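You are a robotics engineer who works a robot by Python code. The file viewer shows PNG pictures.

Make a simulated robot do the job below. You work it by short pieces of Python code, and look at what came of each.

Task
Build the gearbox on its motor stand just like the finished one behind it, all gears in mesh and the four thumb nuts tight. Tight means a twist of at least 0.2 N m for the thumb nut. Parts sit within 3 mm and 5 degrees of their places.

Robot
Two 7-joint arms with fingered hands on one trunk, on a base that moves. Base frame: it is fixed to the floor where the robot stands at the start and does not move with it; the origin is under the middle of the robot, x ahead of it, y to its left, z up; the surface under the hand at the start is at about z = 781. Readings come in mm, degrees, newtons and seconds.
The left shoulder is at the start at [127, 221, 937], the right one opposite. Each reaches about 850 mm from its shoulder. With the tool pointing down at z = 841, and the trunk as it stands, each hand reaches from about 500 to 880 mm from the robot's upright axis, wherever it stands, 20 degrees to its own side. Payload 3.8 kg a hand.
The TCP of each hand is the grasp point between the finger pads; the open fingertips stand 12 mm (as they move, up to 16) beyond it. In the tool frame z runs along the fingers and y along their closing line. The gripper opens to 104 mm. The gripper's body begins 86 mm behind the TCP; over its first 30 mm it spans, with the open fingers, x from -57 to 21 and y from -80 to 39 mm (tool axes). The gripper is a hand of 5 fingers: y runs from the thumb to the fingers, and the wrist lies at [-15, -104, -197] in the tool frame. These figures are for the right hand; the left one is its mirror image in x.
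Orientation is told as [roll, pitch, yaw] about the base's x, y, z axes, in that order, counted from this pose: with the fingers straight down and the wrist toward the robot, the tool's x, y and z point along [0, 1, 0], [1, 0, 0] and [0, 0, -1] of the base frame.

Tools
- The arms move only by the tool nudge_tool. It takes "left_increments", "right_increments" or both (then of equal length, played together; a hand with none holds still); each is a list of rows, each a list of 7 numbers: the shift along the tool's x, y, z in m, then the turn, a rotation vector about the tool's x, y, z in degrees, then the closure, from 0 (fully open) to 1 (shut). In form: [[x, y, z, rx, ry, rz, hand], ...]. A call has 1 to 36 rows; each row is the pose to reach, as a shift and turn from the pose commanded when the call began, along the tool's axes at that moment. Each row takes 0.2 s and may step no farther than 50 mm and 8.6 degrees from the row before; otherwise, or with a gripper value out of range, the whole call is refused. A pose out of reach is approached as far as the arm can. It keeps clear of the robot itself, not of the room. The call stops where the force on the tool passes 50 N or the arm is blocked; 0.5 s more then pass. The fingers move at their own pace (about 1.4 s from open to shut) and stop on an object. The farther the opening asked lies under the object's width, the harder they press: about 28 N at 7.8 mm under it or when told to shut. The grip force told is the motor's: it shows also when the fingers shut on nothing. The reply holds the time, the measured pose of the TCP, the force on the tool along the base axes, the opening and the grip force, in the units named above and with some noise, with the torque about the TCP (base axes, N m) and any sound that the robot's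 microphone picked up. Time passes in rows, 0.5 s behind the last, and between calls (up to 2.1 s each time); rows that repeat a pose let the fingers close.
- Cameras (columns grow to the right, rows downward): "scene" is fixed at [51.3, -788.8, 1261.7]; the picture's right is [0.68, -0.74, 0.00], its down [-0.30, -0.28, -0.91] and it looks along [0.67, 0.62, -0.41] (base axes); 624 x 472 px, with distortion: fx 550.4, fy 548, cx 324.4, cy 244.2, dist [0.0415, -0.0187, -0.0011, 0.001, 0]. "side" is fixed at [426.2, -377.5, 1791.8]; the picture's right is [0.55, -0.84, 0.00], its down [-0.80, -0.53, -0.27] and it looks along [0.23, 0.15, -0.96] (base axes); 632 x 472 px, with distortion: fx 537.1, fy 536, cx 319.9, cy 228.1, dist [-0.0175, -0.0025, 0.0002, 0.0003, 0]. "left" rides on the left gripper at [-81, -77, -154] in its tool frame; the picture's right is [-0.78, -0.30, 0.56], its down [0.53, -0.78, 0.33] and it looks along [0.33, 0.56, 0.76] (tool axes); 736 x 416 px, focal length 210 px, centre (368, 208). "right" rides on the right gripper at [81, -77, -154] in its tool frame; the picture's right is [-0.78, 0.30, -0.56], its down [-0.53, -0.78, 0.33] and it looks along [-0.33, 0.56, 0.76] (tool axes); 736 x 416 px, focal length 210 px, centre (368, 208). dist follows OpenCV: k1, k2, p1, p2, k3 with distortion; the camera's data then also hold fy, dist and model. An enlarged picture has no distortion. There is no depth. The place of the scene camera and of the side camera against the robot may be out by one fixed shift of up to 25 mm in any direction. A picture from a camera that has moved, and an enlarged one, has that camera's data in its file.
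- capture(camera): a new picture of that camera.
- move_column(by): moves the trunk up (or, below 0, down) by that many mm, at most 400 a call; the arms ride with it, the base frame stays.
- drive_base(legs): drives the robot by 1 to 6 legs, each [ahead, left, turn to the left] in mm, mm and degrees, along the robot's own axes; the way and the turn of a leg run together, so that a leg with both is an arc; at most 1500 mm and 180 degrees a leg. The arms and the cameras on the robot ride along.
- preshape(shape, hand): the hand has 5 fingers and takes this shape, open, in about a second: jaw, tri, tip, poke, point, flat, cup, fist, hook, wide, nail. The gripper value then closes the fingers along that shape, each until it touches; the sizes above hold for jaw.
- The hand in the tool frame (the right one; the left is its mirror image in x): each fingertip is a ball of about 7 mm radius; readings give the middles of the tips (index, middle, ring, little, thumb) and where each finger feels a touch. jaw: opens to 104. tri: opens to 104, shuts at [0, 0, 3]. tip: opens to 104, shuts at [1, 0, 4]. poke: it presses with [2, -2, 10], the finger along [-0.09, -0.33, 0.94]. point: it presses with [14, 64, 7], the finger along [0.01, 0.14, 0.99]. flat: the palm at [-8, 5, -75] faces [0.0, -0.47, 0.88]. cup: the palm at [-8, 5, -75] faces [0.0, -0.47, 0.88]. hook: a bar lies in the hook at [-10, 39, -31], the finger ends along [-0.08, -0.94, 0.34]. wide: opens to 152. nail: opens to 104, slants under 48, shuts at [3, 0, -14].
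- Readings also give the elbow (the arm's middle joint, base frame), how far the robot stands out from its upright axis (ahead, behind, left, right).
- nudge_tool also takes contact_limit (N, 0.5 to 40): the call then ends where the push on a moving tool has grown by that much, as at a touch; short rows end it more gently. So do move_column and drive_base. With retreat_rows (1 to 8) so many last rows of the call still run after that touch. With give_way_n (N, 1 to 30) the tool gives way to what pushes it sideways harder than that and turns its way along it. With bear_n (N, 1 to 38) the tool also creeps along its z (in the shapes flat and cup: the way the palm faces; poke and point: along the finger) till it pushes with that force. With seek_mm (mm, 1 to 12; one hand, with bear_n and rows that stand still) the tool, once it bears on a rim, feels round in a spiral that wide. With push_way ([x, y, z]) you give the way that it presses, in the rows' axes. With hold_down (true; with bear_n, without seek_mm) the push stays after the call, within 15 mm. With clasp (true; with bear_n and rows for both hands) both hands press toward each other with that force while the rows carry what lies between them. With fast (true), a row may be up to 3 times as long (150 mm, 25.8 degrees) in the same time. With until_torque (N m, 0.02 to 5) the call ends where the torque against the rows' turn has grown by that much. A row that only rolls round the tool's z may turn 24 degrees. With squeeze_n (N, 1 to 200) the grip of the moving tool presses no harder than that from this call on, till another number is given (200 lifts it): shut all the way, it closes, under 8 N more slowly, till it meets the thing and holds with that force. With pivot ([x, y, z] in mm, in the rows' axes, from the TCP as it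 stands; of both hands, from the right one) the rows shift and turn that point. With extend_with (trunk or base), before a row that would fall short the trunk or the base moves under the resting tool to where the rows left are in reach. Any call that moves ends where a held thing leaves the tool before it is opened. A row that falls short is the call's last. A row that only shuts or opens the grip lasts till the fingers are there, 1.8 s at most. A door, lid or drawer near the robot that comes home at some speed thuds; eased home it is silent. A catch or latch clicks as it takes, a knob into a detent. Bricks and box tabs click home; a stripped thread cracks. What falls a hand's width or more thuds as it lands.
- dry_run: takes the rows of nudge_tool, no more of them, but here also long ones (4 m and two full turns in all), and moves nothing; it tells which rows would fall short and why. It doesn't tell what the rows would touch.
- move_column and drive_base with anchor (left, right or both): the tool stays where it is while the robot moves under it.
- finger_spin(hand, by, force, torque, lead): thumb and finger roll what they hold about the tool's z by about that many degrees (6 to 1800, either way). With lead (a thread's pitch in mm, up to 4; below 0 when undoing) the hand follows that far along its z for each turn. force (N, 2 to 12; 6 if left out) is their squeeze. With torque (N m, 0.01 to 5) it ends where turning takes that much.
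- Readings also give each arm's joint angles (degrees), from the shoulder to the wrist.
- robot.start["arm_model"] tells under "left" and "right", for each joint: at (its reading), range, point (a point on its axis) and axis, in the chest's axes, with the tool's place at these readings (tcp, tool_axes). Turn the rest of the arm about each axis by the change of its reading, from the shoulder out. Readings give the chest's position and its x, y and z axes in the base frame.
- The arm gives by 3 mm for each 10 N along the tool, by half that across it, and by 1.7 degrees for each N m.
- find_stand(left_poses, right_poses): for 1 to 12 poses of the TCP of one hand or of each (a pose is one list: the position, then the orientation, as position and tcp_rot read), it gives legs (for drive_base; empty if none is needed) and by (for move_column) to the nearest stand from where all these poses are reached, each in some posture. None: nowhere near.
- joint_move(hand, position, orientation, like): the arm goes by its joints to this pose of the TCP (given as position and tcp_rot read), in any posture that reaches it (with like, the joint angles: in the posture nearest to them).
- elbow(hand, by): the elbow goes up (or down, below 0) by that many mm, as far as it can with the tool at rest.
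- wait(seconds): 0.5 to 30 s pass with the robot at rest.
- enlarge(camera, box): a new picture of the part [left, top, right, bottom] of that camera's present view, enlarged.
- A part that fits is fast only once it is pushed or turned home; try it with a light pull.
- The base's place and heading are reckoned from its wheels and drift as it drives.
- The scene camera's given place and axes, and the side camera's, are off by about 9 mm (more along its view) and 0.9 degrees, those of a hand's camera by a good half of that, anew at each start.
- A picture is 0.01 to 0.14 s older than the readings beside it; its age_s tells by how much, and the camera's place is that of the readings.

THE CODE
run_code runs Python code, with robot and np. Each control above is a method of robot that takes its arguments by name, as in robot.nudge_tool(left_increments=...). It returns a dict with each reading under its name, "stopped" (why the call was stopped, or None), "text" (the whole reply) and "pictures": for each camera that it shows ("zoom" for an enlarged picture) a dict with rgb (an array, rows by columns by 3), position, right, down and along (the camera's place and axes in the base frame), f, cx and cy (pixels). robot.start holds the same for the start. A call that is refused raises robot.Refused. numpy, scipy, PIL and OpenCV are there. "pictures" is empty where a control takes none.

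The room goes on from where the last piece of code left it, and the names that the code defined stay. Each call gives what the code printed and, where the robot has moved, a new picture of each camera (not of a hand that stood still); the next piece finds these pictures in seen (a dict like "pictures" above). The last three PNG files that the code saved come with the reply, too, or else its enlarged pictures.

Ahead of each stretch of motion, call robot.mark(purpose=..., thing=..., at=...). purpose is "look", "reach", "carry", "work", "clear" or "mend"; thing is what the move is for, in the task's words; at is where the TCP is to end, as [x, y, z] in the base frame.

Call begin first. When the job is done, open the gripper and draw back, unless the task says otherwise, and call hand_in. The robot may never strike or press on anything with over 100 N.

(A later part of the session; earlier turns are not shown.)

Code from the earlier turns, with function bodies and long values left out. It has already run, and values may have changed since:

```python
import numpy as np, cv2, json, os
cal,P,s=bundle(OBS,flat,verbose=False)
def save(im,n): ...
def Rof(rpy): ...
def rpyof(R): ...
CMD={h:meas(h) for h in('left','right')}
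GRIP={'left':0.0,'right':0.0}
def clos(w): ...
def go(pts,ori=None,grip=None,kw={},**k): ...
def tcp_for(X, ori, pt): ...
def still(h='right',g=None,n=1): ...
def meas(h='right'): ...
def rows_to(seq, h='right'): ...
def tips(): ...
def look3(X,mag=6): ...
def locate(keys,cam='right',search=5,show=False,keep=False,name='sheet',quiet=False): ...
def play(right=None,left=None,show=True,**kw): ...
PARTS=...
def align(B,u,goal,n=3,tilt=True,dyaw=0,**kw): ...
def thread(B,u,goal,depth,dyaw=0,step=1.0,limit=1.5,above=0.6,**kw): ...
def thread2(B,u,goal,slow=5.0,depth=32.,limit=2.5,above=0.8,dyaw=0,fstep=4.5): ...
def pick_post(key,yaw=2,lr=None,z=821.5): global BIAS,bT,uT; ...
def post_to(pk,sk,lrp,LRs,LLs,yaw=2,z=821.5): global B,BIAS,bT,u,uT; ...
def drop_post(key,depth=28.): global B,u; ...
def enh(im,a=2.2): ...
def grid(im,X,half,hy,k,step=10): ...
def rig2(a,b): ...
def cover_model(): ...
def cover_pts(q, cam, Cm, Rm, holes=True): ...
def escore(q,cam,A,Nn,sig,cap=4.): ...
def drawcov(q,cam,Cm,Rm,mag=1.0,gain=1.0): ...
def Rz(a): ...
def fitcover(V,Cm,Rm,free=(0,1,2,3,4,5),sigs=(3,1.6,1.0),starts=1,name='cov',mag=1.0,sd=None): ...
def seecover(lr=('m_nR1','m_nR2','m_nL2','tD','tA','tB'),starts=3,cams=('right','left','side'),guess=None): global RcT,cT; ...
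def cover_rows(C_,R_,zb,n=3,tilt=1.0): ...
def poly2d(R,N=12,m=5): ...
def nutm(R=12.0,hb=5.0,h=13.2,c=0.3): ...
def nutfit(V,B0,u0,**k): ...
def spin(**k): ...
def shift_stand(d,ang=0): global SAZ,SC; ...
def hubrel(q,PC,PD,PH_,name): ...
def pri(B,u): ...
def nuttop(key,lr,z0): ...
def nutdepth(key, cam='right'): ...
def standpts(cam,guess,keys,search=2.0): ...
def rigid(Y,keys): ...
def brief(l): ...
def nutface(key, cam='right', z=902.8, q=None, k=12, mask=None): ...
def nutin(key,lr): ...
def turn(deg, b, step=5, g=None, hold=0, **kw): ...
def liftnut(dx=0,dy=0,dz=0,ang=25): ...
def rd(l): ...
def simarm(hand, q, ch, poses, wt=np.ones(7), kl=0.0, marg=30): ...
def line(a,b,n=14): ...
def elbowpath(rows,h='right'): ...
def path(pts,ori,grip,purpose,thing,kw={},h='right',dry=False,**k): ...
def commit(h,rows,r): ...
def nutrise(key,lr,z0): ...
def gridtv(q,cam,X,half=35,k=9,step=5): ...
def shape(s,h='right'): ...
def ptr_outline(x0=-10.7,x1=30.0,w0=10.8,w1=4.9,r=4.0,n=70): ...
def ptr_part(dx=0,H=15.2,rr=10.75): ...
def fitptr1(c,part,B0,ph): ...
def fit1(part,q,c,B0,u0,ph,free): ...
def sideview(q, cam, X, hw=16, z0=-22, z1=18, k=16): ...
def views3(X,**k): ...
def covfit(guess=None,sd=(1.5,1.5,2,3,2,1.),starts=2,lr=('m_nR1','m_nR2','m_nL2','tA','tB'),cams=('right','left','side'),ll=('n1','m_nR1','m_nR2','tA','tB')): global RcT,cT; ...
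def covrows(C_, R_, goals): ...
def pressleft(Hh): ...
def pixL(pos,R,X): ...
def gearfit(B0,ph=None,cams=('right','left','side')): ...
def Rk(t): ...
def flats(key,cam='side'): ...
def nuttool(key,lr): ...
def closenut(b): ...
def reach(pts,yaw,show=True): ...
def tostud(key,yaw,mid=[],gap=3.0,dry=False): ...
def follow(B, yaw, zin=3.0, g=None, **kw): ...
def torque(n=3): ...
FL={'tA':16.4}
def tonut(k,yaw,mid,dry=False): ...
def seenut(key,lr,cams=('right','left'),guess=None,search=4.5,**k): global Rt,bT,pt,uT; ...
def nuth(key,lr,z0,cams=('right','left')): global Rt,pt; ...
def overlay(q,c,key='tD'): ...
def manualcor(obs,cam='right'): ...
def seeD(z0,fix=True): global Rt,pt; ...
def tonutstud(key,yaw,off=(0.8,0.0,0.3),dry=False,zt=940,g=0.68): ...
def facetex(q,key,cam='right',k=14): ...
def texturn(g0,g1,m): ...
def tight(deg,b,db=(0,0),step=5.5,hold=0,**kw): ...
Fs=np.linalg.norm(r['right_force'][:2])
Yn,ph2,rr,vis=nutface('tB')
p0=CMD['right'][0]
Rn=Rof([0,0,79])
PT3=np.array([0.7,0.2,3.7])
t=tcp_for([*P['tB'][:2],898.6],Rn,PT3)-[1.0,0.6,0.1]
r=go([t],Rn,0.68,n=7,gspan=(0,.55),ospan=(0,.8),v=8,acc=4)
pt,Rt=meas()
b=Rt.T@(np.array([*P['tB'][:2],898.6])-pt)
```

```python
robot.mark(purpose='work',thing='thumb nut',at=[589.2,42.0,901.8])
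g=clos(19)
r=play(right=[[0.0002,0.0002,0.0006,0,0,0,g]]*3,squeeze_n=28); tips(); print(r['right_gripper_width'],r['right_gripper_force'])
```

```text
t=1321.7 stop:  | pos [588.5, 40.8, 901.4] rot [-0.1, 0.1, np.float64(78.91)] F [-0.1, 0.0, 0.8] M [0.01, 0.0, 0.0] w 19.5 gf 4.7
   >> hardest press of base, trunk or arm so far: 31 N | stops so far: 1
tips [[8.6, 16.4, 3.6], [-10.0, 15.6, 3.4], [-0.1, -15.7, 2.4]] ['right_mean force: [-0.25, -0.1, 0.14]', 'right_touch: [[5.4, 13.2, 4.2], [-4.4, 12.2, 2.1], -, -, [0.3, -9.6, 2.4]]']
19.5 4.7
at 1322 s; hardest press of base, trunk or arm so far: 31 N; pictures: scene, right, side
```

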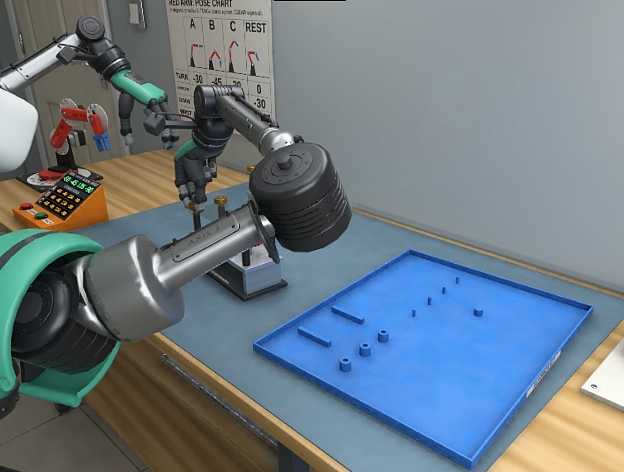

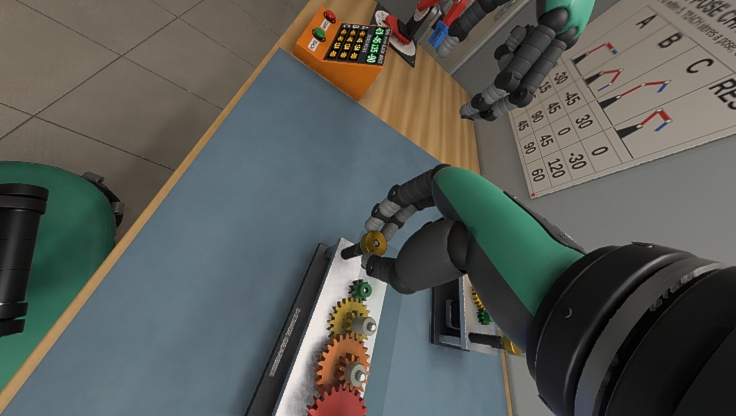

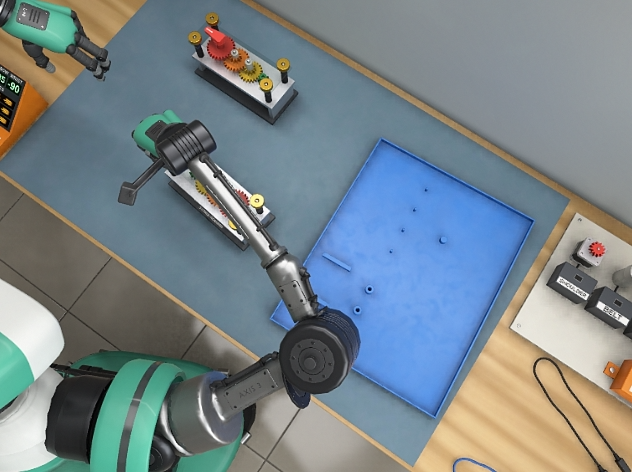

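```python
r=play(right=still(g=clos(8.5),n=2),squeeze_n=28); tips(); print(r['right_gripper_width'],r['right_gripper_force'])
locate(['tB','x1','x2'],search=4); pt,Rt=meas(); b=Rt.T@(np.array([*P['tB'][:2],898.6])-pt); print('nut in tool',b)
Yn,ph2,rr,vis=nutface('tB'); print(Yn-P['tB'],'flats',ph2)
look3(P['tB'])
```

```text
t=1322.8 stop:  | pos [588.0, 39.9, 902.1] rot [0.0, 0.1, np.float64(78.91)] F [0.0, -1.0, 0.0] M [0.03, -0.03, -0.01] w 15.5 gf 27.4
   >> hardest press of base, trunk or arm so far: 31 N | stops so far: 1
tips [[9.1, 14.3, 3.8], [-9.3, 14.9, 3.5], [0.4, -14.2, 1.9]] ['right_mean force: [-0.25, -0.57, -0.02]', 'right_touch: [[7.3, 11.2, 3.8], [-6.1, 12.7, 3.2], -, -, [-0.1, -10.0, 1.6]]']
15.5 27.4
right corr [ 0.62  1.09 -0.49  0.06 -0.03  0.07] n 3 dropped [] rms 0.26 | true [589.05  40.6  901.7 ] [-0.1  -0.03 78.87] minus cmd [ 0.37 -0.8   0.1 ]
nut in tool [0.16 1.5  3.1 ]
[0.38 0.02 0.89] flats 11.145227098905211
at 1323 s; hardest press of base, trunk or arm so far: 31 N; pictures: scene, right, side, look.png
```

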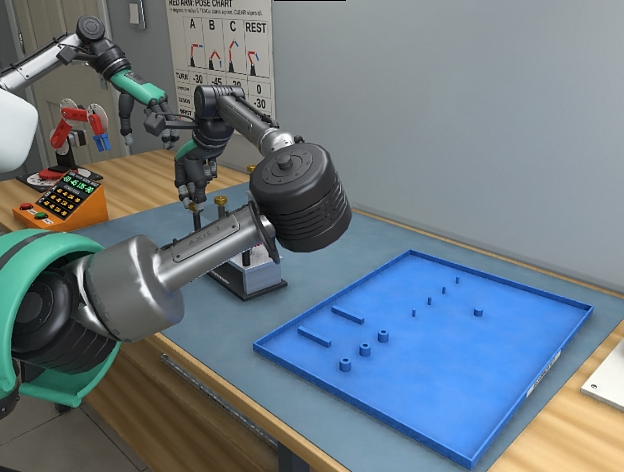

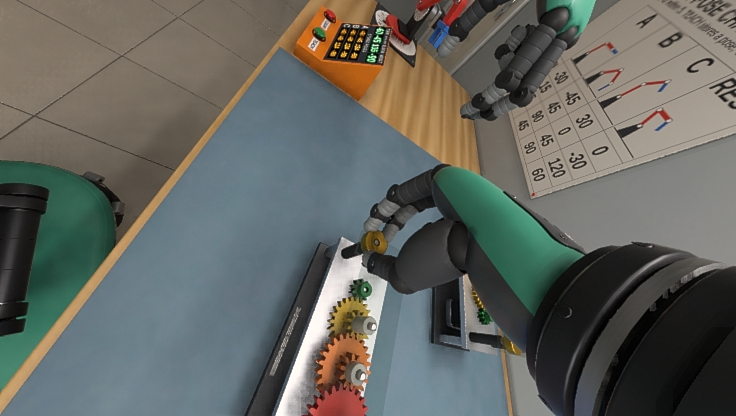

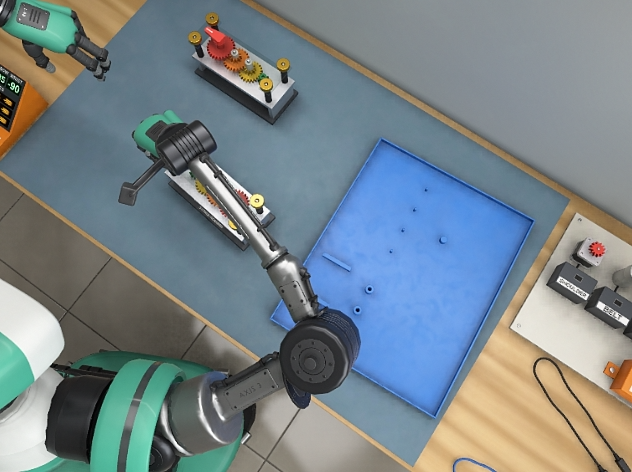

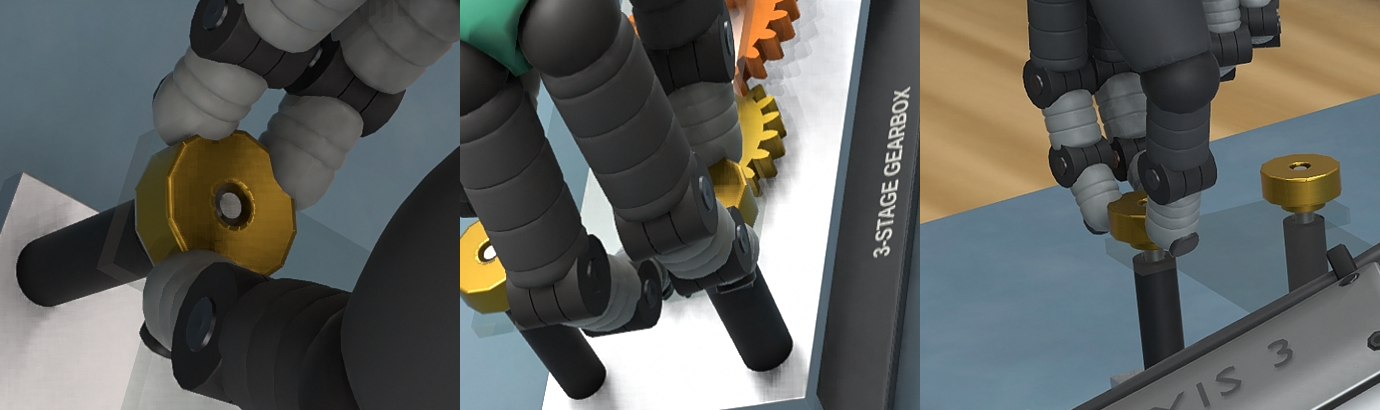

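```python
r=tight(30,[0.1,1.1,3.1],(-0.9,0),step=6,until_torque=0.28)
Fs=np.linalg.norm(r['right_force'][:2])
if Fs<8 and r['right_gripper_width']>11:
    r=play(right=still(g=0.66)); tips()
locate(['tB','x1','x2'],search=4,show=True); pt,Rt=meas(); print('nut in tool',Rt.T@(np.array([*P['tB'][:2],898.6])-pt))
Yn,ph2,rr,vis=nutface('tB'); print(Yn-P['tB'],'flats',ph2); save(vis,'tv')
```

```text
t=1324.5 stop:  | pos [587.0, 41.8, 901.8] rot [0.0, -0.3, np.float64(49.41)] F [-0.9, 1.5, -0.7] M [0.02, 0.01, 0.28] w 14.7 gf 22.6
   >> hardest press of base, trunk or arm so far: 31 N | stops so far: 1
tips [[8.4, 13.8, 4.4], [-8.9, 15.9, 3.4], [-5.2, -14.7, 2.1]] ['right_touch: [[6.7, 9.2, 3.8], [-6.5, 11.5, 3.7], -, -, [-3.2, -11.2, 1.8]]']
force in tool [1.66 0.54 0.7 ] Mz 0.28 | None
t=1326.1 stop:  | pos [586.2, 41.6, 901.1] rot [0.0, -0.1, np.float64(49.11)] F [-0.7, 1.6, -0.5] M [0.03, 0.02, 0.01] w 34.8 gf 0.0
   >> hardest press of base, trunk or arm so far: 31 N | stops so far: 1
tips [[9.5, 24.8, 4.6], [-8.3, 24.6, 3.9], [-1.0, -25.5, 2.7]] ['right_mean force: [-0.31, 0.32, 0.26]']
right corr [-0.01  0.17 -0.48  0.02  0.02  0.03] n 3 dropped [] rms 0.21 | true [588.19  42.03 902.26] [ 0.09 -0.19 48.97] minus cmd [ 0.72 -0.16  0.66]
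nut in tool [-0.72  0.69  3.66]
[ 0.13 -0.12  0.89] flats 1.8186220464573806
at 1326 s; hardest press of base, trunk or arm so far: 31 N; pictures: scene, right, side, sheet.png, tv.png
```

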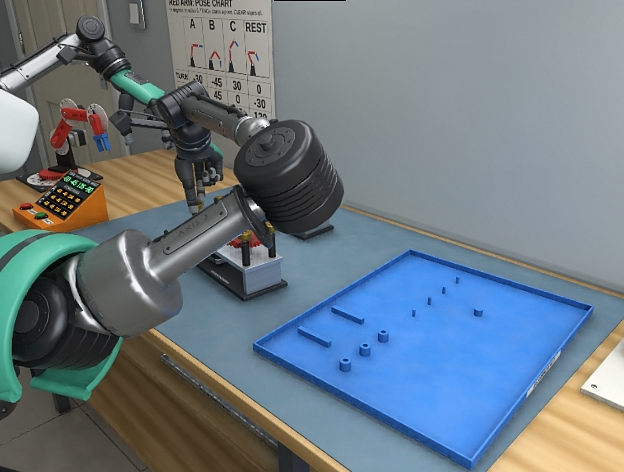

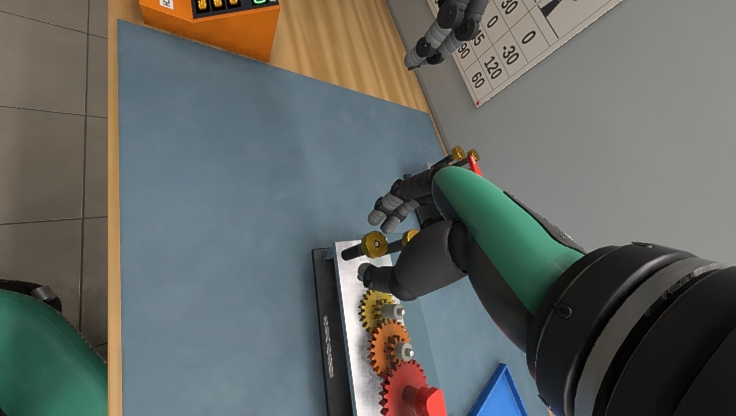

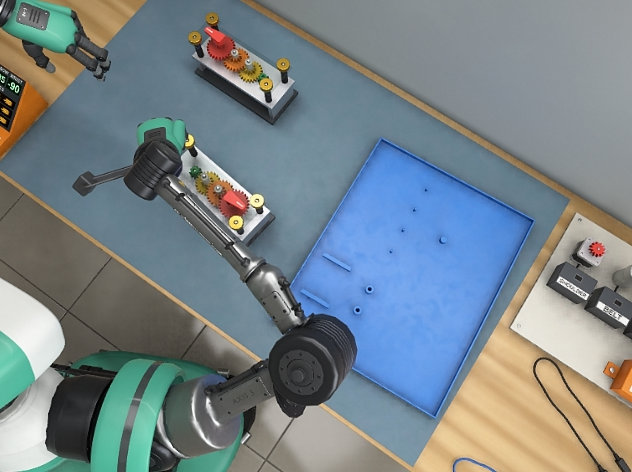

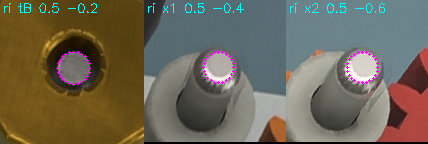

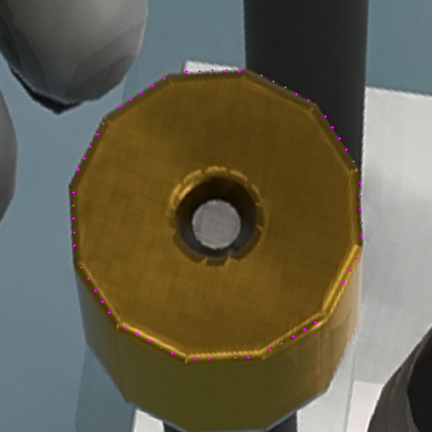

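```python
FL['tB']=1.8; TQ={'tB':0.28}
def totri(key,yaw,off=(0.5,0.0,0.2),zt=925,g=0.66,dry=False,zin=3.2):
    p0=CMD['right'][0]; Rn=Rof([0,0,yaw]); t=tcp_for([P[key][0],P[key][1],898.6],Rn,[0.15,0.9,zin])-np.array(off)
    return path([[p0[0],p0[1],zt],[t[0],t[1],zt],t],Rn,g,'reach','thumb nut',ospan=(.17,.8),gspan=(.12,.5),acc=7,v=36,blend=12,dry=dry)
def innut(key,lr):
    global pt,Rt
    locate(lr,search=4); pt,Rt=meas(); b=Rt.T@(np.array([*P[key][:2],898.6])-pt); Yn,ph2,rr,vis=nutface(key); save(vis,'tv')
    print('nut in tool',b,'face off',(Yn-P[key])[:2],'flats %.1f'%ph2); return b,ph2
r=totri('tA',82)
b,ph=innut('tA',['tA','tB','x1','x2'])
```

```text
elbow: nearest the table [ 476. -348. 1035.] gap 253 | end [ 476. -348. 1035.] q [-29. 127.  71.  94. 124. -64. -20.] margin 19
t=1329.2 stop:  | pos [639.5, 34.0, 901.7] rot [-0.1, 0.3, np.float64(81.91)] F [-0.4, 0.1, 0.7] M [-0.02, 0.0, 0.01] w 34.8 gf 0.0
   >> hardest press of base, trunk or arm so far: 31 N | stops so far: 1
tips [[9.5, 24.8, 4.6], [-8.3, 24.6, 3.9], [-1.0, -25.5, 2.7]] []
elbow [474.3, -349.1, 1037.5]
right corr [ 0.86  0.72 -0.83  0.03 -0.01 -0.  ] n 4 dropped [] rms 0.44 | true [641.04  33.29 901.65] [ 0.01  0.15 81.82] minus cmd [ 1.02 -0.39  0.05]
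nut in tool [0.73 1.22 3.04] face off [0.29 0.13] flats 17.4
at 1329 s; hardest press of base, trunk or arm so far: 31 N; pictures: scene, right, side, tv.png
```

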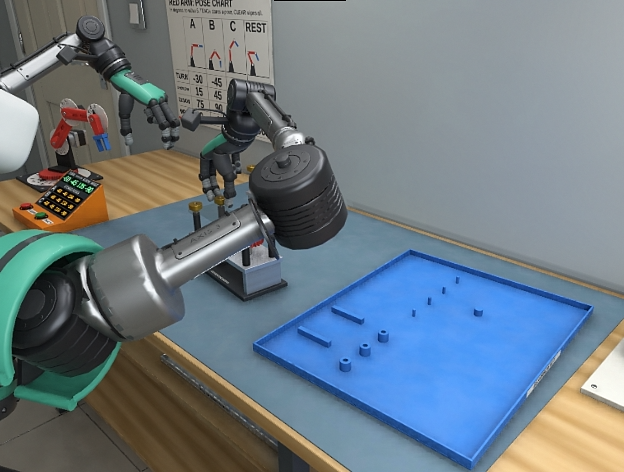

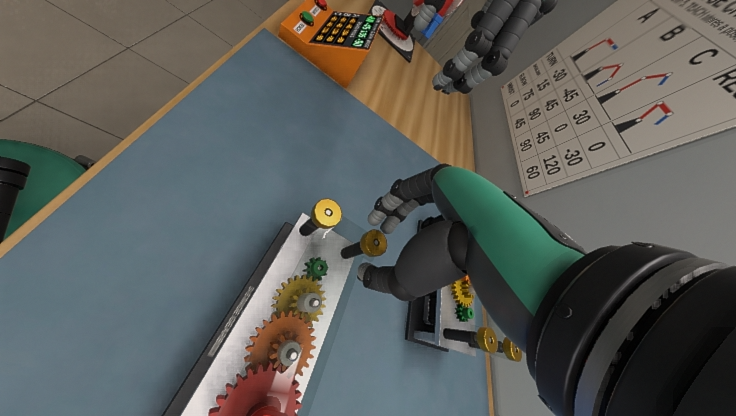

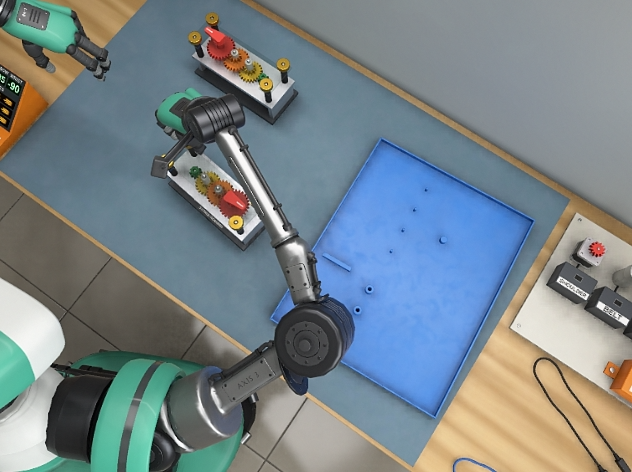

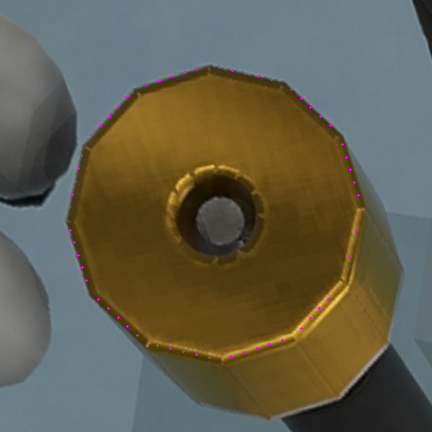

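```python
def finish(key,b,deg,limit,gopen=0.66,step=5.0):
    robot.mark(purpose='work',thing='thumb nut',at=[float(P[key][0]),float(P[key][1]),901.8])
    d=(np.clip(np.array(b)-[0.15,1.0,3.1],-2,2)/1000).tolist(); g=clos(8.0)
    r=play(right=[d+[0,0,0,0.72],d+[0,0,0,g],d+[0,0,0,g]],squeeze_n=28); tips()
    if np.linalg.norm(r['right_mean force'][:2])>4.5 or r['stopped'] or r['right_gripper_force']<20: print('grip not right'); return None
    y0=rpyof(CMD['right'][1])[2]
    r=tight(deg,[0.1,1.1,3.1],(-0.9,0),step=step,until_torque=0.27); Mz=r['right_moment'][2]
    ok=lambda r:np.linalg.norm(r['right_force'][:2])<7.5 and r['right_gripper_width']>11
    left=limit-(y0-rpyof(CMD['right'][1])[2])
    if ok(r) and Mz<0.255 and left>3:
        r=tight(min(left,(0.29-Mz)/0.006),[-0.8,1.1,3.1],(-0.2,0),step=step); Mz=r['right_moment'][2]
    if ok(r): r=play(right=still(g=gopen)); tips()
    TQ[key]=Mz; return Mz
print(finish('tA',[0.5,1.3,3.05],32,46))
b,ph=innut('tA',['tA','tB','x1','x2'])
```

```text
t=1331.2 stop:  | pos [639.5, 33.5, 900.6] rot [-0.1, 0.3, np.float64(81.91)] F [0.2, -2.1, 0.4] M [0.02, 0.03, 0.03] w 17.8 gf 28.1
   >> hardest press of base, trunk or arm so far: 31 N | stops so far: 1
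tips [[7.8, 15.2, 3.0], [-8.5, 15.1, 3.5], [0.3, -15.1, 2.1]] ['right_mean force: [-0.77, -2.59, -0.02]', 'right_touch: [[4.6, 12.8, 3.0], [-6.2, 12.4, 2.7], -, -, [0.0, -9.9, 1.9]]']
t=1333.0 stop:  | pos [639.0, 33.7, 900.5] rot [0.0, -0.1, np.float64(50.01)] F [1.4, -2.0, 0.6] M [0.01, 0.0, 0.15] w 15.2 gf 27.2
   >> hardest press of base, trunk or arm so far: 31 N | stops so far: 1
tips [[8.9, 15.2, 2.6], [-11.1, 12.9, 3.1], [-5.7, -13.0, 1.3]] ['right_touch: [[7.1, 10.2, 3.1], [-8.5, 11.2, 3.0], -, -, [-3.8, -10.2, 1.1]]']
force in tool [-2.36 -0.63 -0.6 ] Mz 0.15 | None
t=1334.0 stop:  | pos [639.6, 33.3, 900.4] rot [0.1, -0.2, np.float64(36.51)] F [3.2, -5.6, 0.3] M [0.06, 0.0, 0.37] w 15.0 gf 25.0
   >> hardest press of base, trunk or arm so far: 31 N | stops so far: 1
tips [[8.9, 15.2, 2.6], [-10.5, 12.6, 3.7], [-6.6, -13.0, 1.9]] ['right_touch: [[7.6, 11.3, 2.7], [-7.0, 9.8, 3.5], -, -, [-1.9, -10.0, 1.1]]']
force in tool [-6.41 -0.7  -0.3 ] Mz 0.37 | None
t=1336.0 stop:  | pos [638.9, 33.9, 900.9] rot [0.1, -0.2, np.float64(36.51)] F [0.3, 0.1, -0.1] M [0.0, 0.01, 0.03] w 36.8 gf 0.1
   >> hardest press of base, trunk or arm so far: 31 N | stops so far: 1
tips [[8.8, 25.1, 3.6], [-9.1, 25.0, 4.5], [-0.4, -25.9, 3.1]] ['right_mean force: [0.74, -1.44, -0.2]']
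0.37
right corr [ 0.47 -0.41  0.28 -0.02  0.01 -0.09] n 4 dropped [] rms 0.66 | true [640.35  33.88 901.81] [ 0.07 -0.24 36.36] minus cmd [ 2.07 -1.42  0.16]
nut in tool [0.49 0.53 3.21] face off [ 0.3  -0.14] flats 13.8
at 1336 s; hardest press of base, trunk or arm so far: 31 N; pictures: scene, right, side, tv.png
```

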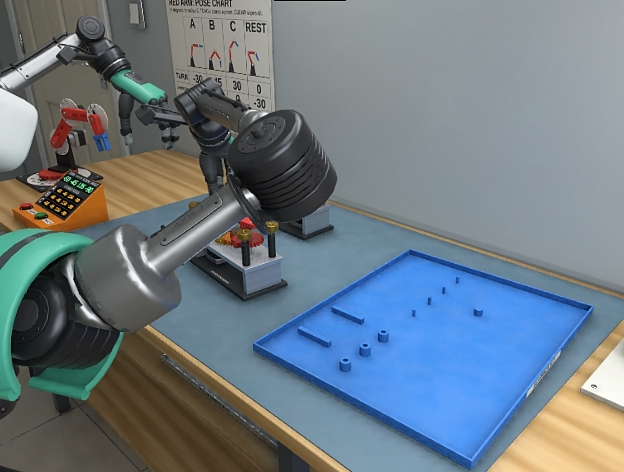

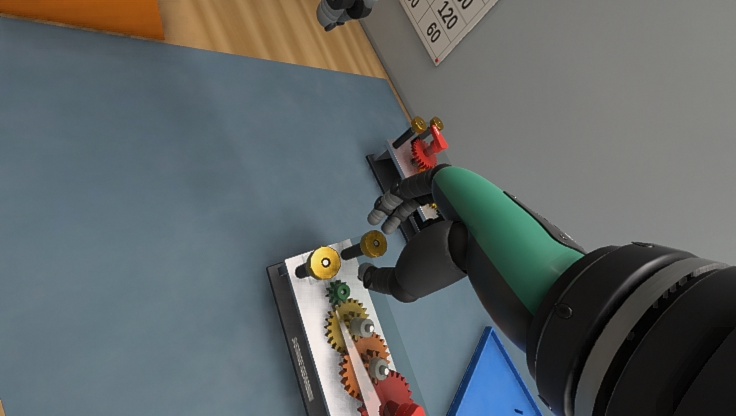

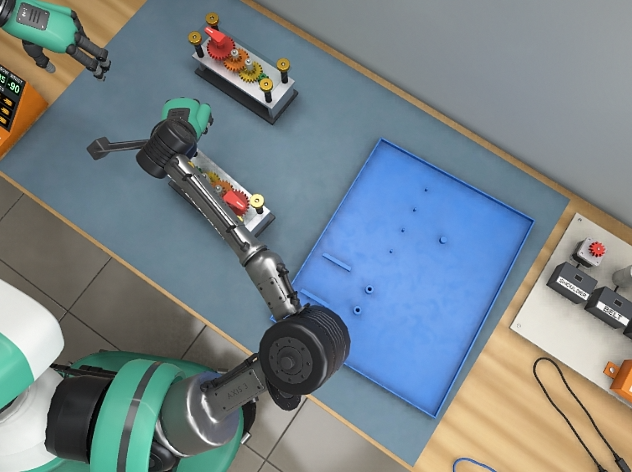

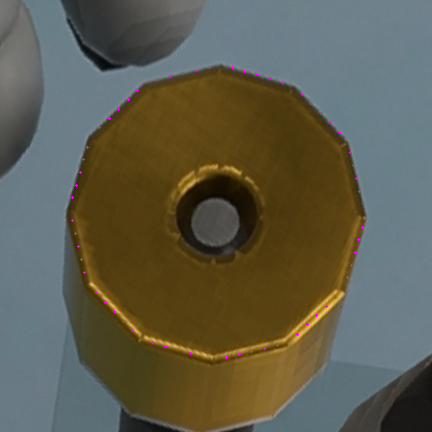

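```python
FL['tA']=13.8
for O,h,kind,pi in PARTS['ptr']['layers']: print(h,kind,len(O),np.round(O[:,:2].min(0),1),np.round(O[:,:2].max(0),1))
from matplotlib.path import Path as MP
```

```text
15.0 top 68 [-10.7 -10.1] [30.  10.1]
15.0 top 22 [13.2 -1. ] [27.2  1. ]
0.0 near 45 [-10.7 -10.7] [10.7 10.7]
Traceback (most recent call last):
  File "code349", line 4, in <module>
    from matplotlib.path import Path as MP
ModuleNotFoundError: No module named 'matplotlib'
at 1336 s; hardest press of base, trunk or arm so far: 31 N; pictures: none, as the robot has not moved
```

```python
poly=np.array([[-10.7,-10.8],[0,-11],[30.3,-5.0],[30.3,5.0],[0,11],[-10.7,10.8]],np.float32)
def pdist(X,az=-96.8):
    d=Rz(-az)@(X-P['rt']); h=-cv2.pointPolygonTest(poly.reshape(-1,1,2),(float(d[0]),float(d[1])),True); h=max(h,0); v=max(X[2]-906.1,0); return np.hypot(h,v)
def clear(key,yaw,yf,yt,xs=(9,-10.5),xt=(0,-6.5)):
    R_=Rof([0,0,yaw]); p=tcp_for([*P[key][:2],898.6],R_,[0.15,1.0,3.1]); out=[]
    for x,y,z,s in[(xs[0],yf,3.6,1),(xs[1],yf,3.6,1),(xt[0],-yt,2.4,-1),(xt[1],-yt,2.4,-1)]:
        out.append(min(pdist(p+R_@np.array([x,y+s*0.8*k,z-k]))-(7.3+0.08*k) for k in range(0,22,2)))
    return np.round(out,1)
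for key,ys in(('tC',range(35,100,6)),('tD',range(64,140,6))):
    for y in ys: print(key,y,'shut',clear(key,y,15,14.5),'open',clear(key,y,22,22,xt=(0,0)))
```

```text
tC 35 shut [15.3 30.9 12.1 18.4] open [19.5 35.1 15.2 15.2]
tC 41 shut [13.6 30.3 13.6 19.8] open [17.2 33.9 17.1 17.1]
tC 47 shut [11.8 29.5 15.1 21.2] open [14.8 32.5 19.  19. ]
tC 53 shut [10.1 28.6 16.6 22.5] open [12.4 30.8 20.9 20.9]
tC 59 shut [ 8.5 27.5 18.  23.7] open [10.  29.  22.6 22.6]
tC 65 shut [ 6.9 26.2 19.3 24.8] open [ 7.7 27.1 24.3 24.3]
tC 71 shut [ 4.8 24.2 20.6 25.8] open [ 4.9 24.3 25.9 25.9]
tC 77 shut [ 2.6 21.8 21.8 26.8] open [ 2.  21.2 27.4 27.4]
tC 83 shut [ 0.5 19.1 22.9 27.6] open [-0.8 17.8 28.8 28.8]
tC 89 shut [-1.5 16.3 24.  28.4] open [-3.4 14.4 30.1 30.1]
tC 95 shut [-3.2 13.5 24.9 29.1] open [-5.6 11.  31.3 31.3]
tD 64 shut [ 9.6 -5.3 26.  22.9] open [ 6.5 -7.9 32.4 32.4]
tD 70 shut [12.3 -4.1 25.  21.5] open [ 9.7 -6.7 31.3 31.3]
tD 76 shut [15.  -2.5 24.  20.1] open [13.  -4.5 30.  30. ]
tD 82 shut [17.8 -0.7 22.9 18.7] open [16.4 -2.1 28.6 28.6]
tD 88 shut [20.5  1.4 21.7 17.1] open [19.7  0.6 27.1 27.1]
tD 94 shut [22.9  3.5 20.4 15.6] open [22.9  3.5 25.5 25.5]
tD 100 shut [25.1  5.7 19.1 13.9] open [25.8  6.4 23.8 23.8]
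tD 106 shut [26.5  7.4 17.7 12.2] open [27.9  8.8 22.  22. ]
tD 112 shut [27.6  9.1 16.2 10.5] open [29.8 11.2 20.2 20.2]
tD 118 shut [28.7 10.8 14.7  8.7] open [31.5 13.6 18.3 18.3]
tD 124 shut [29.6 12.6 13.2  7. ] open [33.  16.1 16.3 16.3]
tD 130 shut [30.3 14.5 11.6  5.2] open [34.4 18.5 14.2 14.2]
tD 136 shut [30.9 16.3 10.   3.5] open [35.5 21.  12.1 12.1]
at 1336 s; hardest press of base, trunk or arm so far: 31 N; pictures: none, as the robot has not moved
```

```python
for y in(10,16,22,28): print(y,clear('tC',y,15,14.5),clear('tC',y,25,25,xt=(0,3)))
print(clear('tC',50,25,25,xt=(0,0)),clear('tD',136,25,25,xt=(0,0)),clear('tD',110,25,25,xt=(0,0)))
r=totri('tC',50,zt=934,off=(0.5,0.1,0.5))
b,ph=innut('tC',['tA','tB','tC','tD','x1','x2'])
look3(P['tC'])
```

```text
10 [22.1 31.7  4.9 11.4] [31.  40.1  7.1  4.3]
16 [20.6 31.7  6.8 13.3] [28.9 39.8  9.7  6.9]
22 [19.  31.5  8.6 15.1] [26.6 39.2 12.1  9.5]
28 [17.3 31.3 10.2 16.7] [24.2 38.3 14.4 12. ]
[14.7 32.8 22.  22. ] [37.5 22.9 13.7 13.7] [30.  11.2 22.8 22.8]
elbow: nearest the table [ 389. -469.  958.] gap 176 | end [ 389. -469.  958.] q [ -5.  94.  59. 118. 102. -77.   9.] margin 16
t=1338.8 stop:  | pos [615.8, -137.0, 899.7] rot [0.2, -0.2, np.float64(50.11)] F [0.2, -0.4, -0.2] M [-0.02, 0.0, -0.02] w 37.1 gf 0.0
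   >> hardest press of base, trunk or arm so far: 31 N | stops so far: 1
tips [[8.8, 25.1, 3.6], [-9.1, 25.0, 4.5], [-0.2, -25.2, 2.5]] []
elbow [388.7, -468.7, 961.9]
right corr [ 1.14  1.34 -0.   -0.01 -0.   -0.05] n 6 dropped [] rms 1.02 | true [ 615.64 -135.97  901.05] [ 0.21 -0.19 50.1 ] minus cmd [ 0.43 -1.09 -0.25]
nut in tool [0.85 1.85 2.46] face off [0.3  0.05] flats 13.6
at 1339 s; hardest press of base, trunk or arm so far: 31 N; pictures: scene, right, side, tv.png, look.png
```

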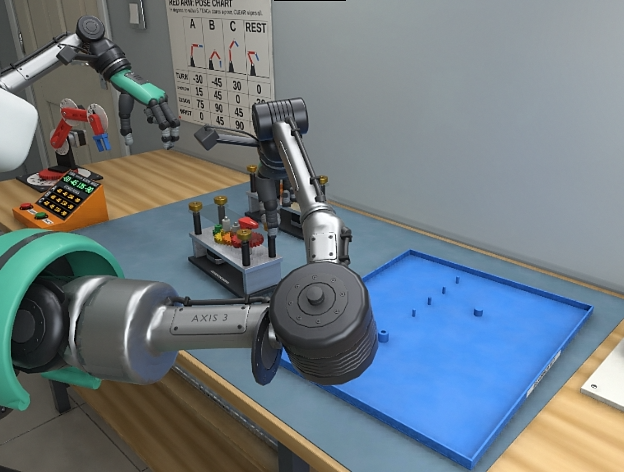

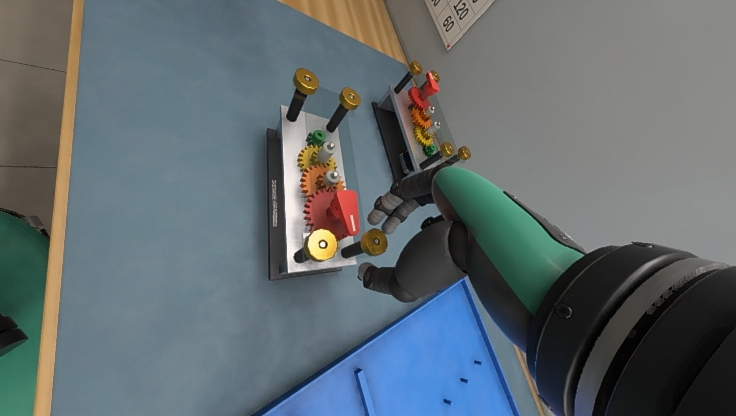

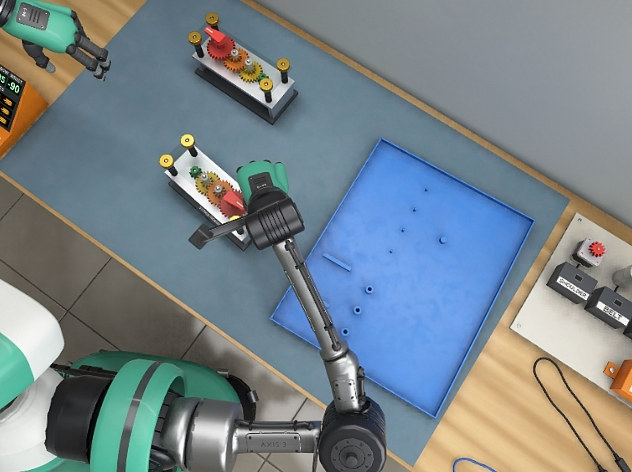

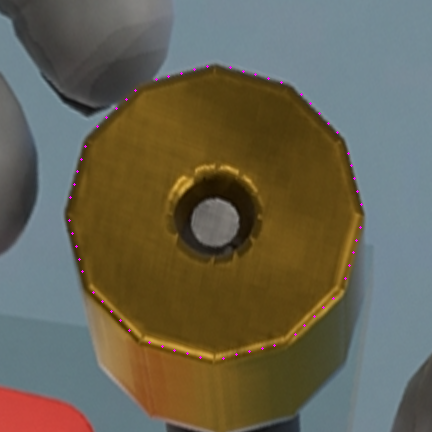

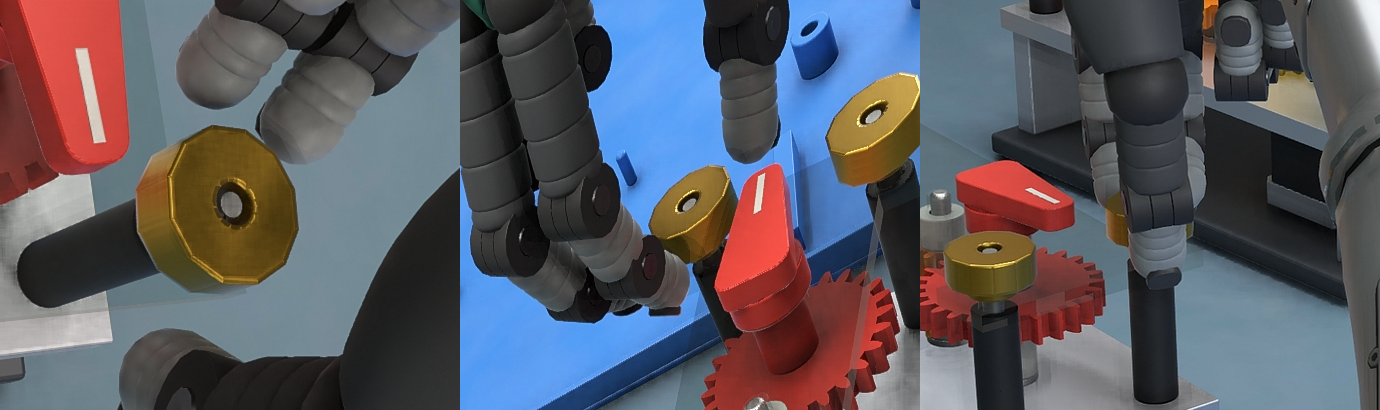

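```python
def finish(key,b,deg,gopen=0.66,step=5.5):
    robot.mark(purpose='work',thing='thumb nut',at=[float(P[key][0]),float(P[key][1]),901.8])
    d=(np.clip(np.array(b)-[0.15,0.8,3.1],-2,2)/1000).tolist(); g=clos(8.0)
    r=play(right=[d+[0,0,0,0.72],d+[0,0,0,g],d+[0,0,0,g]],squeeze_n=28); tips()
    if np.linalg.norm(r['right_mean force'][:2])>4.5 or r['stopped'] or r['right_gripper_force']<20: print('grip not right'); return None
    r=tight(deg,[0.1,0.9,3.1],(-0.6,0),step=step,until_torque=0.27); Mz=r['right_moment'][2]; TQ[key]=Mz
    if np.linalg.norm(r['right_force'][:2])<8 and r['right_gripper_width']>11: unwind(gopen)
    return Mz
def unwind(gopen=0.66):
    p0,Rc=CMD['right']; b=np.array([-0.5,0.9,3.1]); A=p0+Rc@b; g=GRIP['right']; seq=[]
    for a,gg,dx in((5,g,.2),(10,clos(18),.45),(14,clos(26),.6),(16,gopen,.6)):
        R_=Rz(a)@Rc; seq.append((A-R_@(b+[dx,0,0]),R_,gg))
    r=play(right=rows_to(seq)); tips(); return r
print(finish('tC',[0.65,2.05,2.5],38))
b,ph=innut('tC',['tA','tB','tC','tD','x1','x2'])
```

```text
t=1340.5 stop:  | pos [616.7, -135.7, 900.9] rot [0.2, -0.1, np.float64(50.11)] F [-2.0, 0.9, -0.6] M [0.01, 0.0, 0.03] w 17.0 gf 20.7
   >> hardest press of base, trunk or arm so far: 31 N | stops so far: 1
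tips [[7.6, 15.0, 2.4], [-8.0, 14.8, 3.9], [1.2, -15.5, 2.4]] ['right_mean force: [-1.86, 0.0, -0.01]', 'right_touch: [[5.2, 10.4, 2.8], [-6.4, 10.8, 4.3], -, -, [-0.9, -10.7, 2.4]]']
t=1342.5 stop:  | pos [614.0, -132.0, 901.6] rot [0.2, -0.2, np.float64(12.31)] F [-3.2, 1.2, -0.2] M [0.0, 0.0, 0.24] w 13.8 gf 21.5
   >> hardest press of base, trunk or arm so far: 31 N | stops so far: 1
tips [[10.3, 13.0, 3.3], [-9.6, 14.6, 3.8], [-3.4, -15.2, 2.1]] ['right_touch: [[5.7, 10.9, 3.1], [-7.1, 10.8, 4.3], -, -, [-3.3, -10.1, 2.2]]']
force in tool [ 1.84 -2.88  0.2 ] Mz 0.24 | None
t=1343.8 stop:  | pos [616.3, -134.3, 900.6] rot [-0.1, -0.1, np.float64(27.81)] F [-0.9, -0.1, -0.1] M [0.02, -0.01, 0.0] w 36.5 gf 0.0
   >> hardest press of base, trunk or arm so far: 31 N | stops so far: 1
tips [[9.3, 25.9, 3.8], [-9.0, 25.4, 4.9], [-0.6, -26.9, 2.4]] []
0.24
right corr [0.43 1.36 0.84 0.   0.01 0.04] n 6 dropped [] rms 0.86 | true [ 616.31 -134.14  901.65] [-0.01 -0.14 27.87] minus cmd [ 0.93 -0.78 -0.25]
nut in tool [ 0.19 -0.06  3.05] face off [0.26 0.07] flats 29.0
at 1344 s; hardest press of base, trunk or arm so far: 31 N; pictures: scene, right, side, tv.png
```

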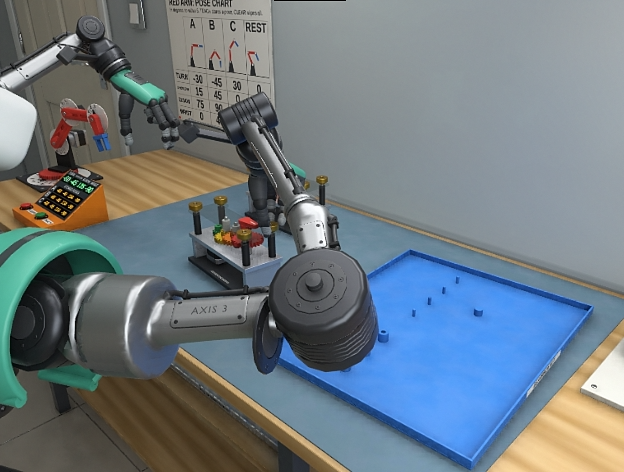

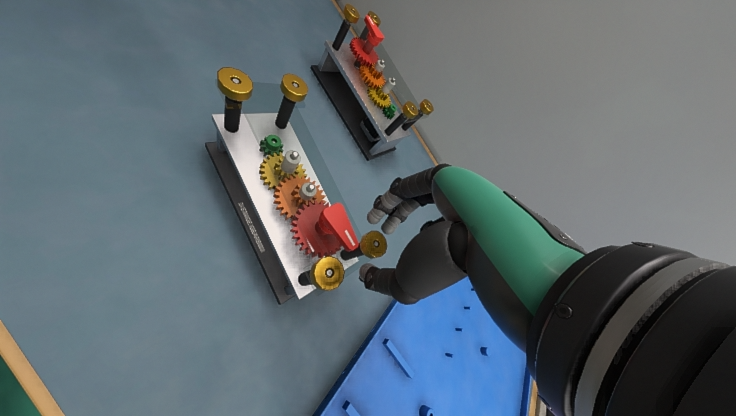

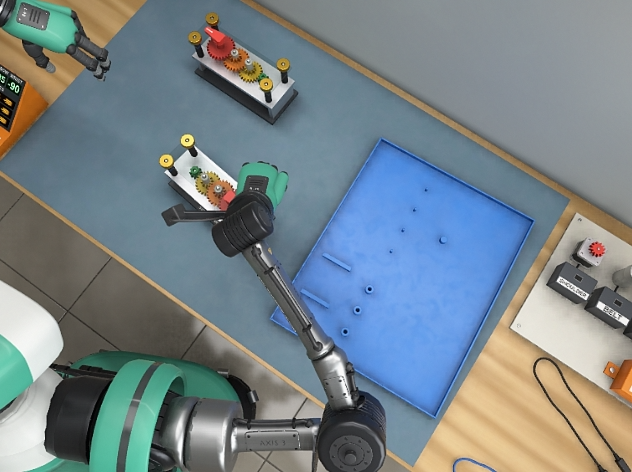

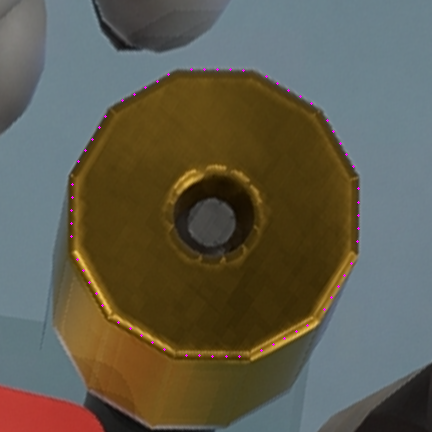

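```python
FL['tC']=29.0
def windback(b,yaw,want=(0.15,0.8,3.2)):
    p0,Rc=CMD['right']; b=np.array(b,float); A=p0+Rc@b; y0=rpyof(Rc)[2]; n=int(np.ceil(abs(yaw-y0)/8)); seq=[]
    for i in range(n):
        t=(i+1)/n; R_=Rz((yaw-y0)*t)@Rc; seq.append((A-R_@(b+(np.array(want)-b)*t),R_,GRIP['right']))
    r=play(right=rows_to(seq),contact_limit=None) if False else play(right=rows_to(seq)); tips(); return r
r=windback([0.05,0.2,3.05],65)
b,ph=innut('tC',['tA','tB','tC','tD','x1','x2'])
look3(P['tC'])
```

```text
t=1345.4 stop:  | pos [615.7, -133.6, 901.8] rot [0.0, 0.2, np.float64(65.21)] F [0.5, 0.0, -0.1] M [0.0, -0.01, -0.04] w 37.0 gf 0.1
   >> hardest press of base, trunk or arm so far: 31 N | stops so far: 1
tips [[8.9, 24.9, 4.0], [-9.7, 25.1, 3.5], [-0.1, -26.4, 1.7]] []
right corr [ 0.58  0.86  0.32 -0.03  0.02  0.06] n 6 dropped [] rms 1.08 | true [ 616.01 -134.31  902.16] [-0.04  0.16 65.19] minus cmd [ 0.68 -0.31  0.11]
nut in tool [-0.01  0.37  3.55] face off [0.29 0.21] flats 29.7
at 1345 s; hardest press of base, trunk or arm so far: 31 N; pictures: scene, right, side, tv.png, look.png
```

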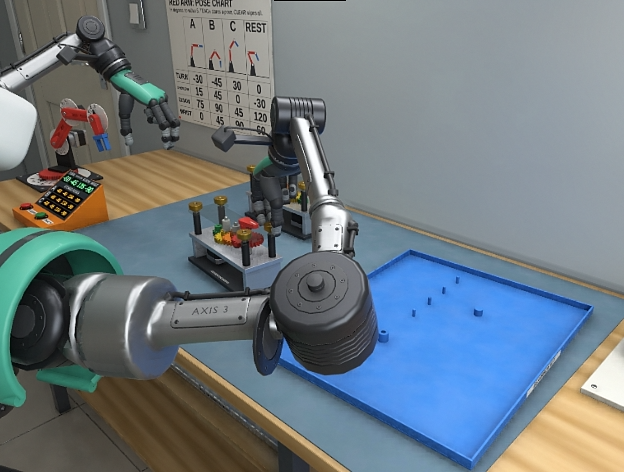

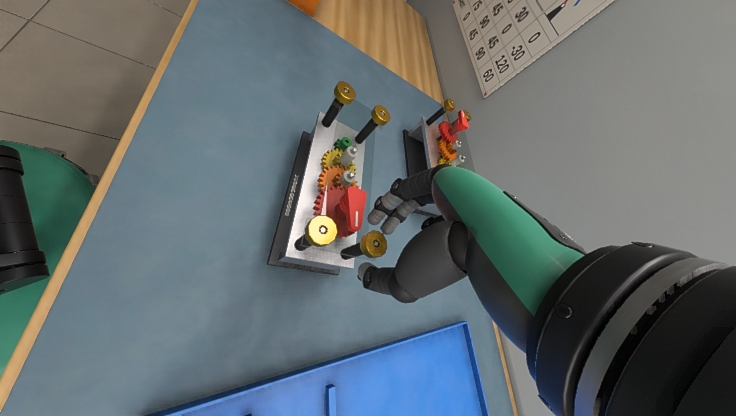

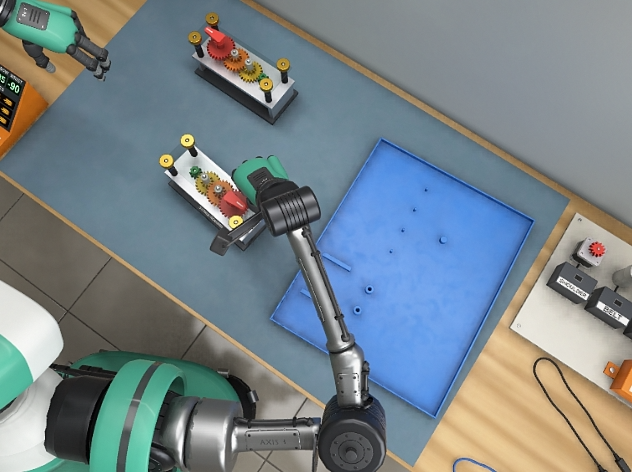

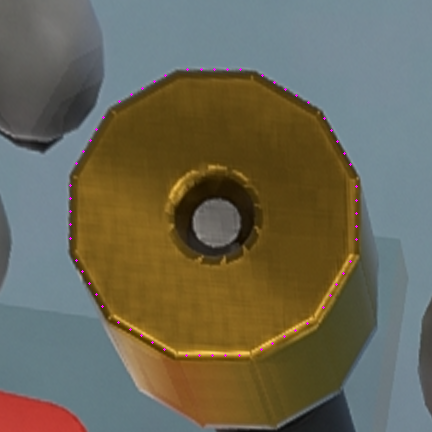

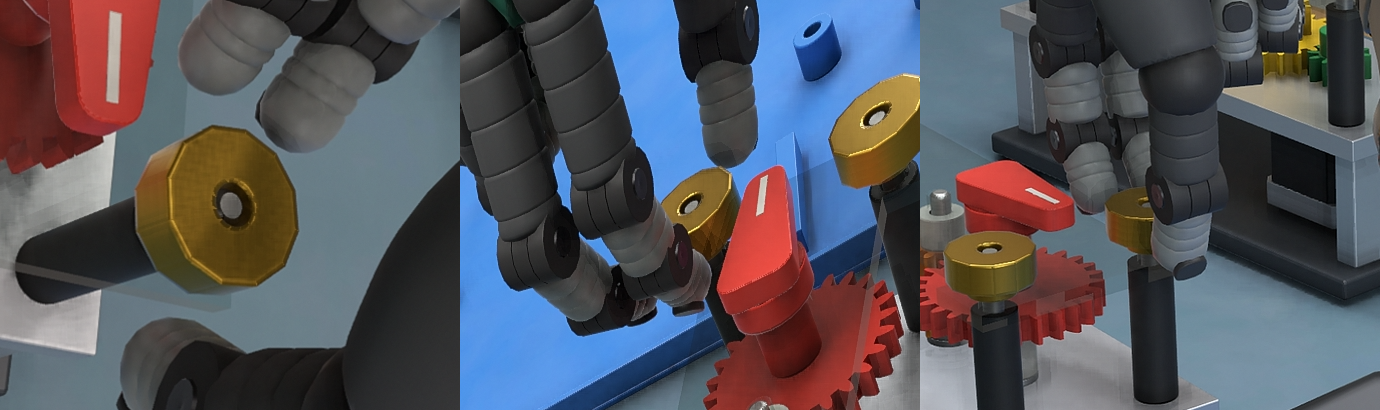

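```python
def finish(key,b,deg,more=0,gopen=0.66,step=5.5,ask=6.0):
    robot.mark(purpose='work',thing='thumb nut',at=[float(P[key][0]),float(P[key][1]),901.8])
    d=(np.clip(np.array(b)-[0.15,0.8,3.1],-2,2)/1000).tolist(); g=clos(ask)
    r=play(right=[d+[0,0,0,0.72],d+[0,0,0,g],d+[0,0,0,g]],squeeze_n=28); tips()
    if np.linalg.norm(r['right_mean force'][:2])>4.5 or r['stopped'] or r['right_gripper_force']<20: print('grip not right'); return None
    ok=lambda r:np.linalg.norm(r['right_force'][:2])<8 and r['right_gripper_width']>10.5
    r=tight(deg,[0.1,0.9,3.1],(-0.6,0),step=step); Mz=r['right_moment'][2]
    if ok(r) and Mz<0.265 and more:
        r=tight(more,[-0.5,0.9,3.1],(0,0),step=step); Mz=r['right_moment'][2]
    TQ[key]=Mz
    if ok(r): unwind(gopen)
    return Mz
print(finish('tC',[-0.15,0.6,3.5],21,more=28))
b,ph=innut('tC',['tA','tB','tC','tD','x1','x2'])
```

```text
t=1346.9 stop:  | pos [614.4, -135.8, 901.7] rot [0.0, 0.1, np.float64(65.11)] F [-0.7, -2.5, -0.4] M [-0.01, -0.01, -0.06] w 18.9 gf 28.0
   >> hardest press of base, trunk or arm so far: 31 N | stops so far: 1
tips [[9.3, 15.4, 3.4], [-9.1, 14.5, 3.7], [0.3, -13.0, 2.2]] ['right_mean force: [-1.96, -2.58, 0.11]', 'right_touch: [[6.0, 12.1, 3.0], [-6.7, 11.5, 3.7], -, -, [0.2, -9.8, 1.9]]']
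t=1348.3 stop:  | pos [614.4, -133.7, 901.7] rot [0.2, 0.0, np.float64(44.11)] F [-2.6, -0.6, -0.1] M [0.07, -0.05, 0.16] w 17.9 gf 28.2
   >> hardest press of base, trunk or arm so far: 31 N | stops so far: 1
tips [[10.1, 15.1, 3.0], [-8.6, 15.4, 3.5], [-5.9, -13.8, 0.8]] ['right_touch: [[8.0, 11.6, 2.2], [-8.6, 10.7, 3.1], -, -, [-2.8, -9.5, 0.8]]']
force in tool [ 1.37 -2.29  0.1 ] Mz 0.16 | None
t=1350.0 stop:  | pos [614.6, -135.2, 901.2] rot [0.3, -0.1, np.float64(16.71)] F [0.2, -3.8, 0.0] M [0.0, -0.05, 0.32] w 17.6 gf 27.4
   >> hardest press of base, trunk or arm so far: 31 N | stops so far: 1
tips [[8.0, 14.7, 3.0], [-8.4, 15.0, 2.9], [-4.4, -13.5, 0.8]] ['right_touch: [[6.3, 11.8, 3.0], [-7.0, 11.4, 2.7], -, -, [-2.6, -10.8, 0.4]]']
force in tool [-3.71 -0.86  0.  ] Mz 0.32 | None
t=1351.2 stop:  | pos [614.6, -135.1, 900.9] rot [0.2, 0.1, np.float64(32.21)] F [0.4, -0.2, -0.2] M [0.0, 0.01, 0.02] w 37.2 gf 0.1
   >> hardest press of base, trunk or arm so far: 31 N | stops so far: 1
tips [[9.0, 26.4, 3.7], [-9.2, 25.2, 2.4], [-1.3, -27.3, 1.9]] []
0.32
right corr [ 0.85  0.97  0.61  0.05 -0.02 -0.09] n 6 dropped [] rms 0.84 | true [ 615.62 -134.51  901.7 ] [ 0.13 -0.04 32.2 ] minus cmd [ 0.52 -0.49  0.05]
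nut in tool [0.13 0.74 3.1 ] face off [0.29 0.08] flats 9.9
at 1351 s; hardest press of base, trunk or arm so far: 31 N; pictures: scene, right, side, tv.png
```

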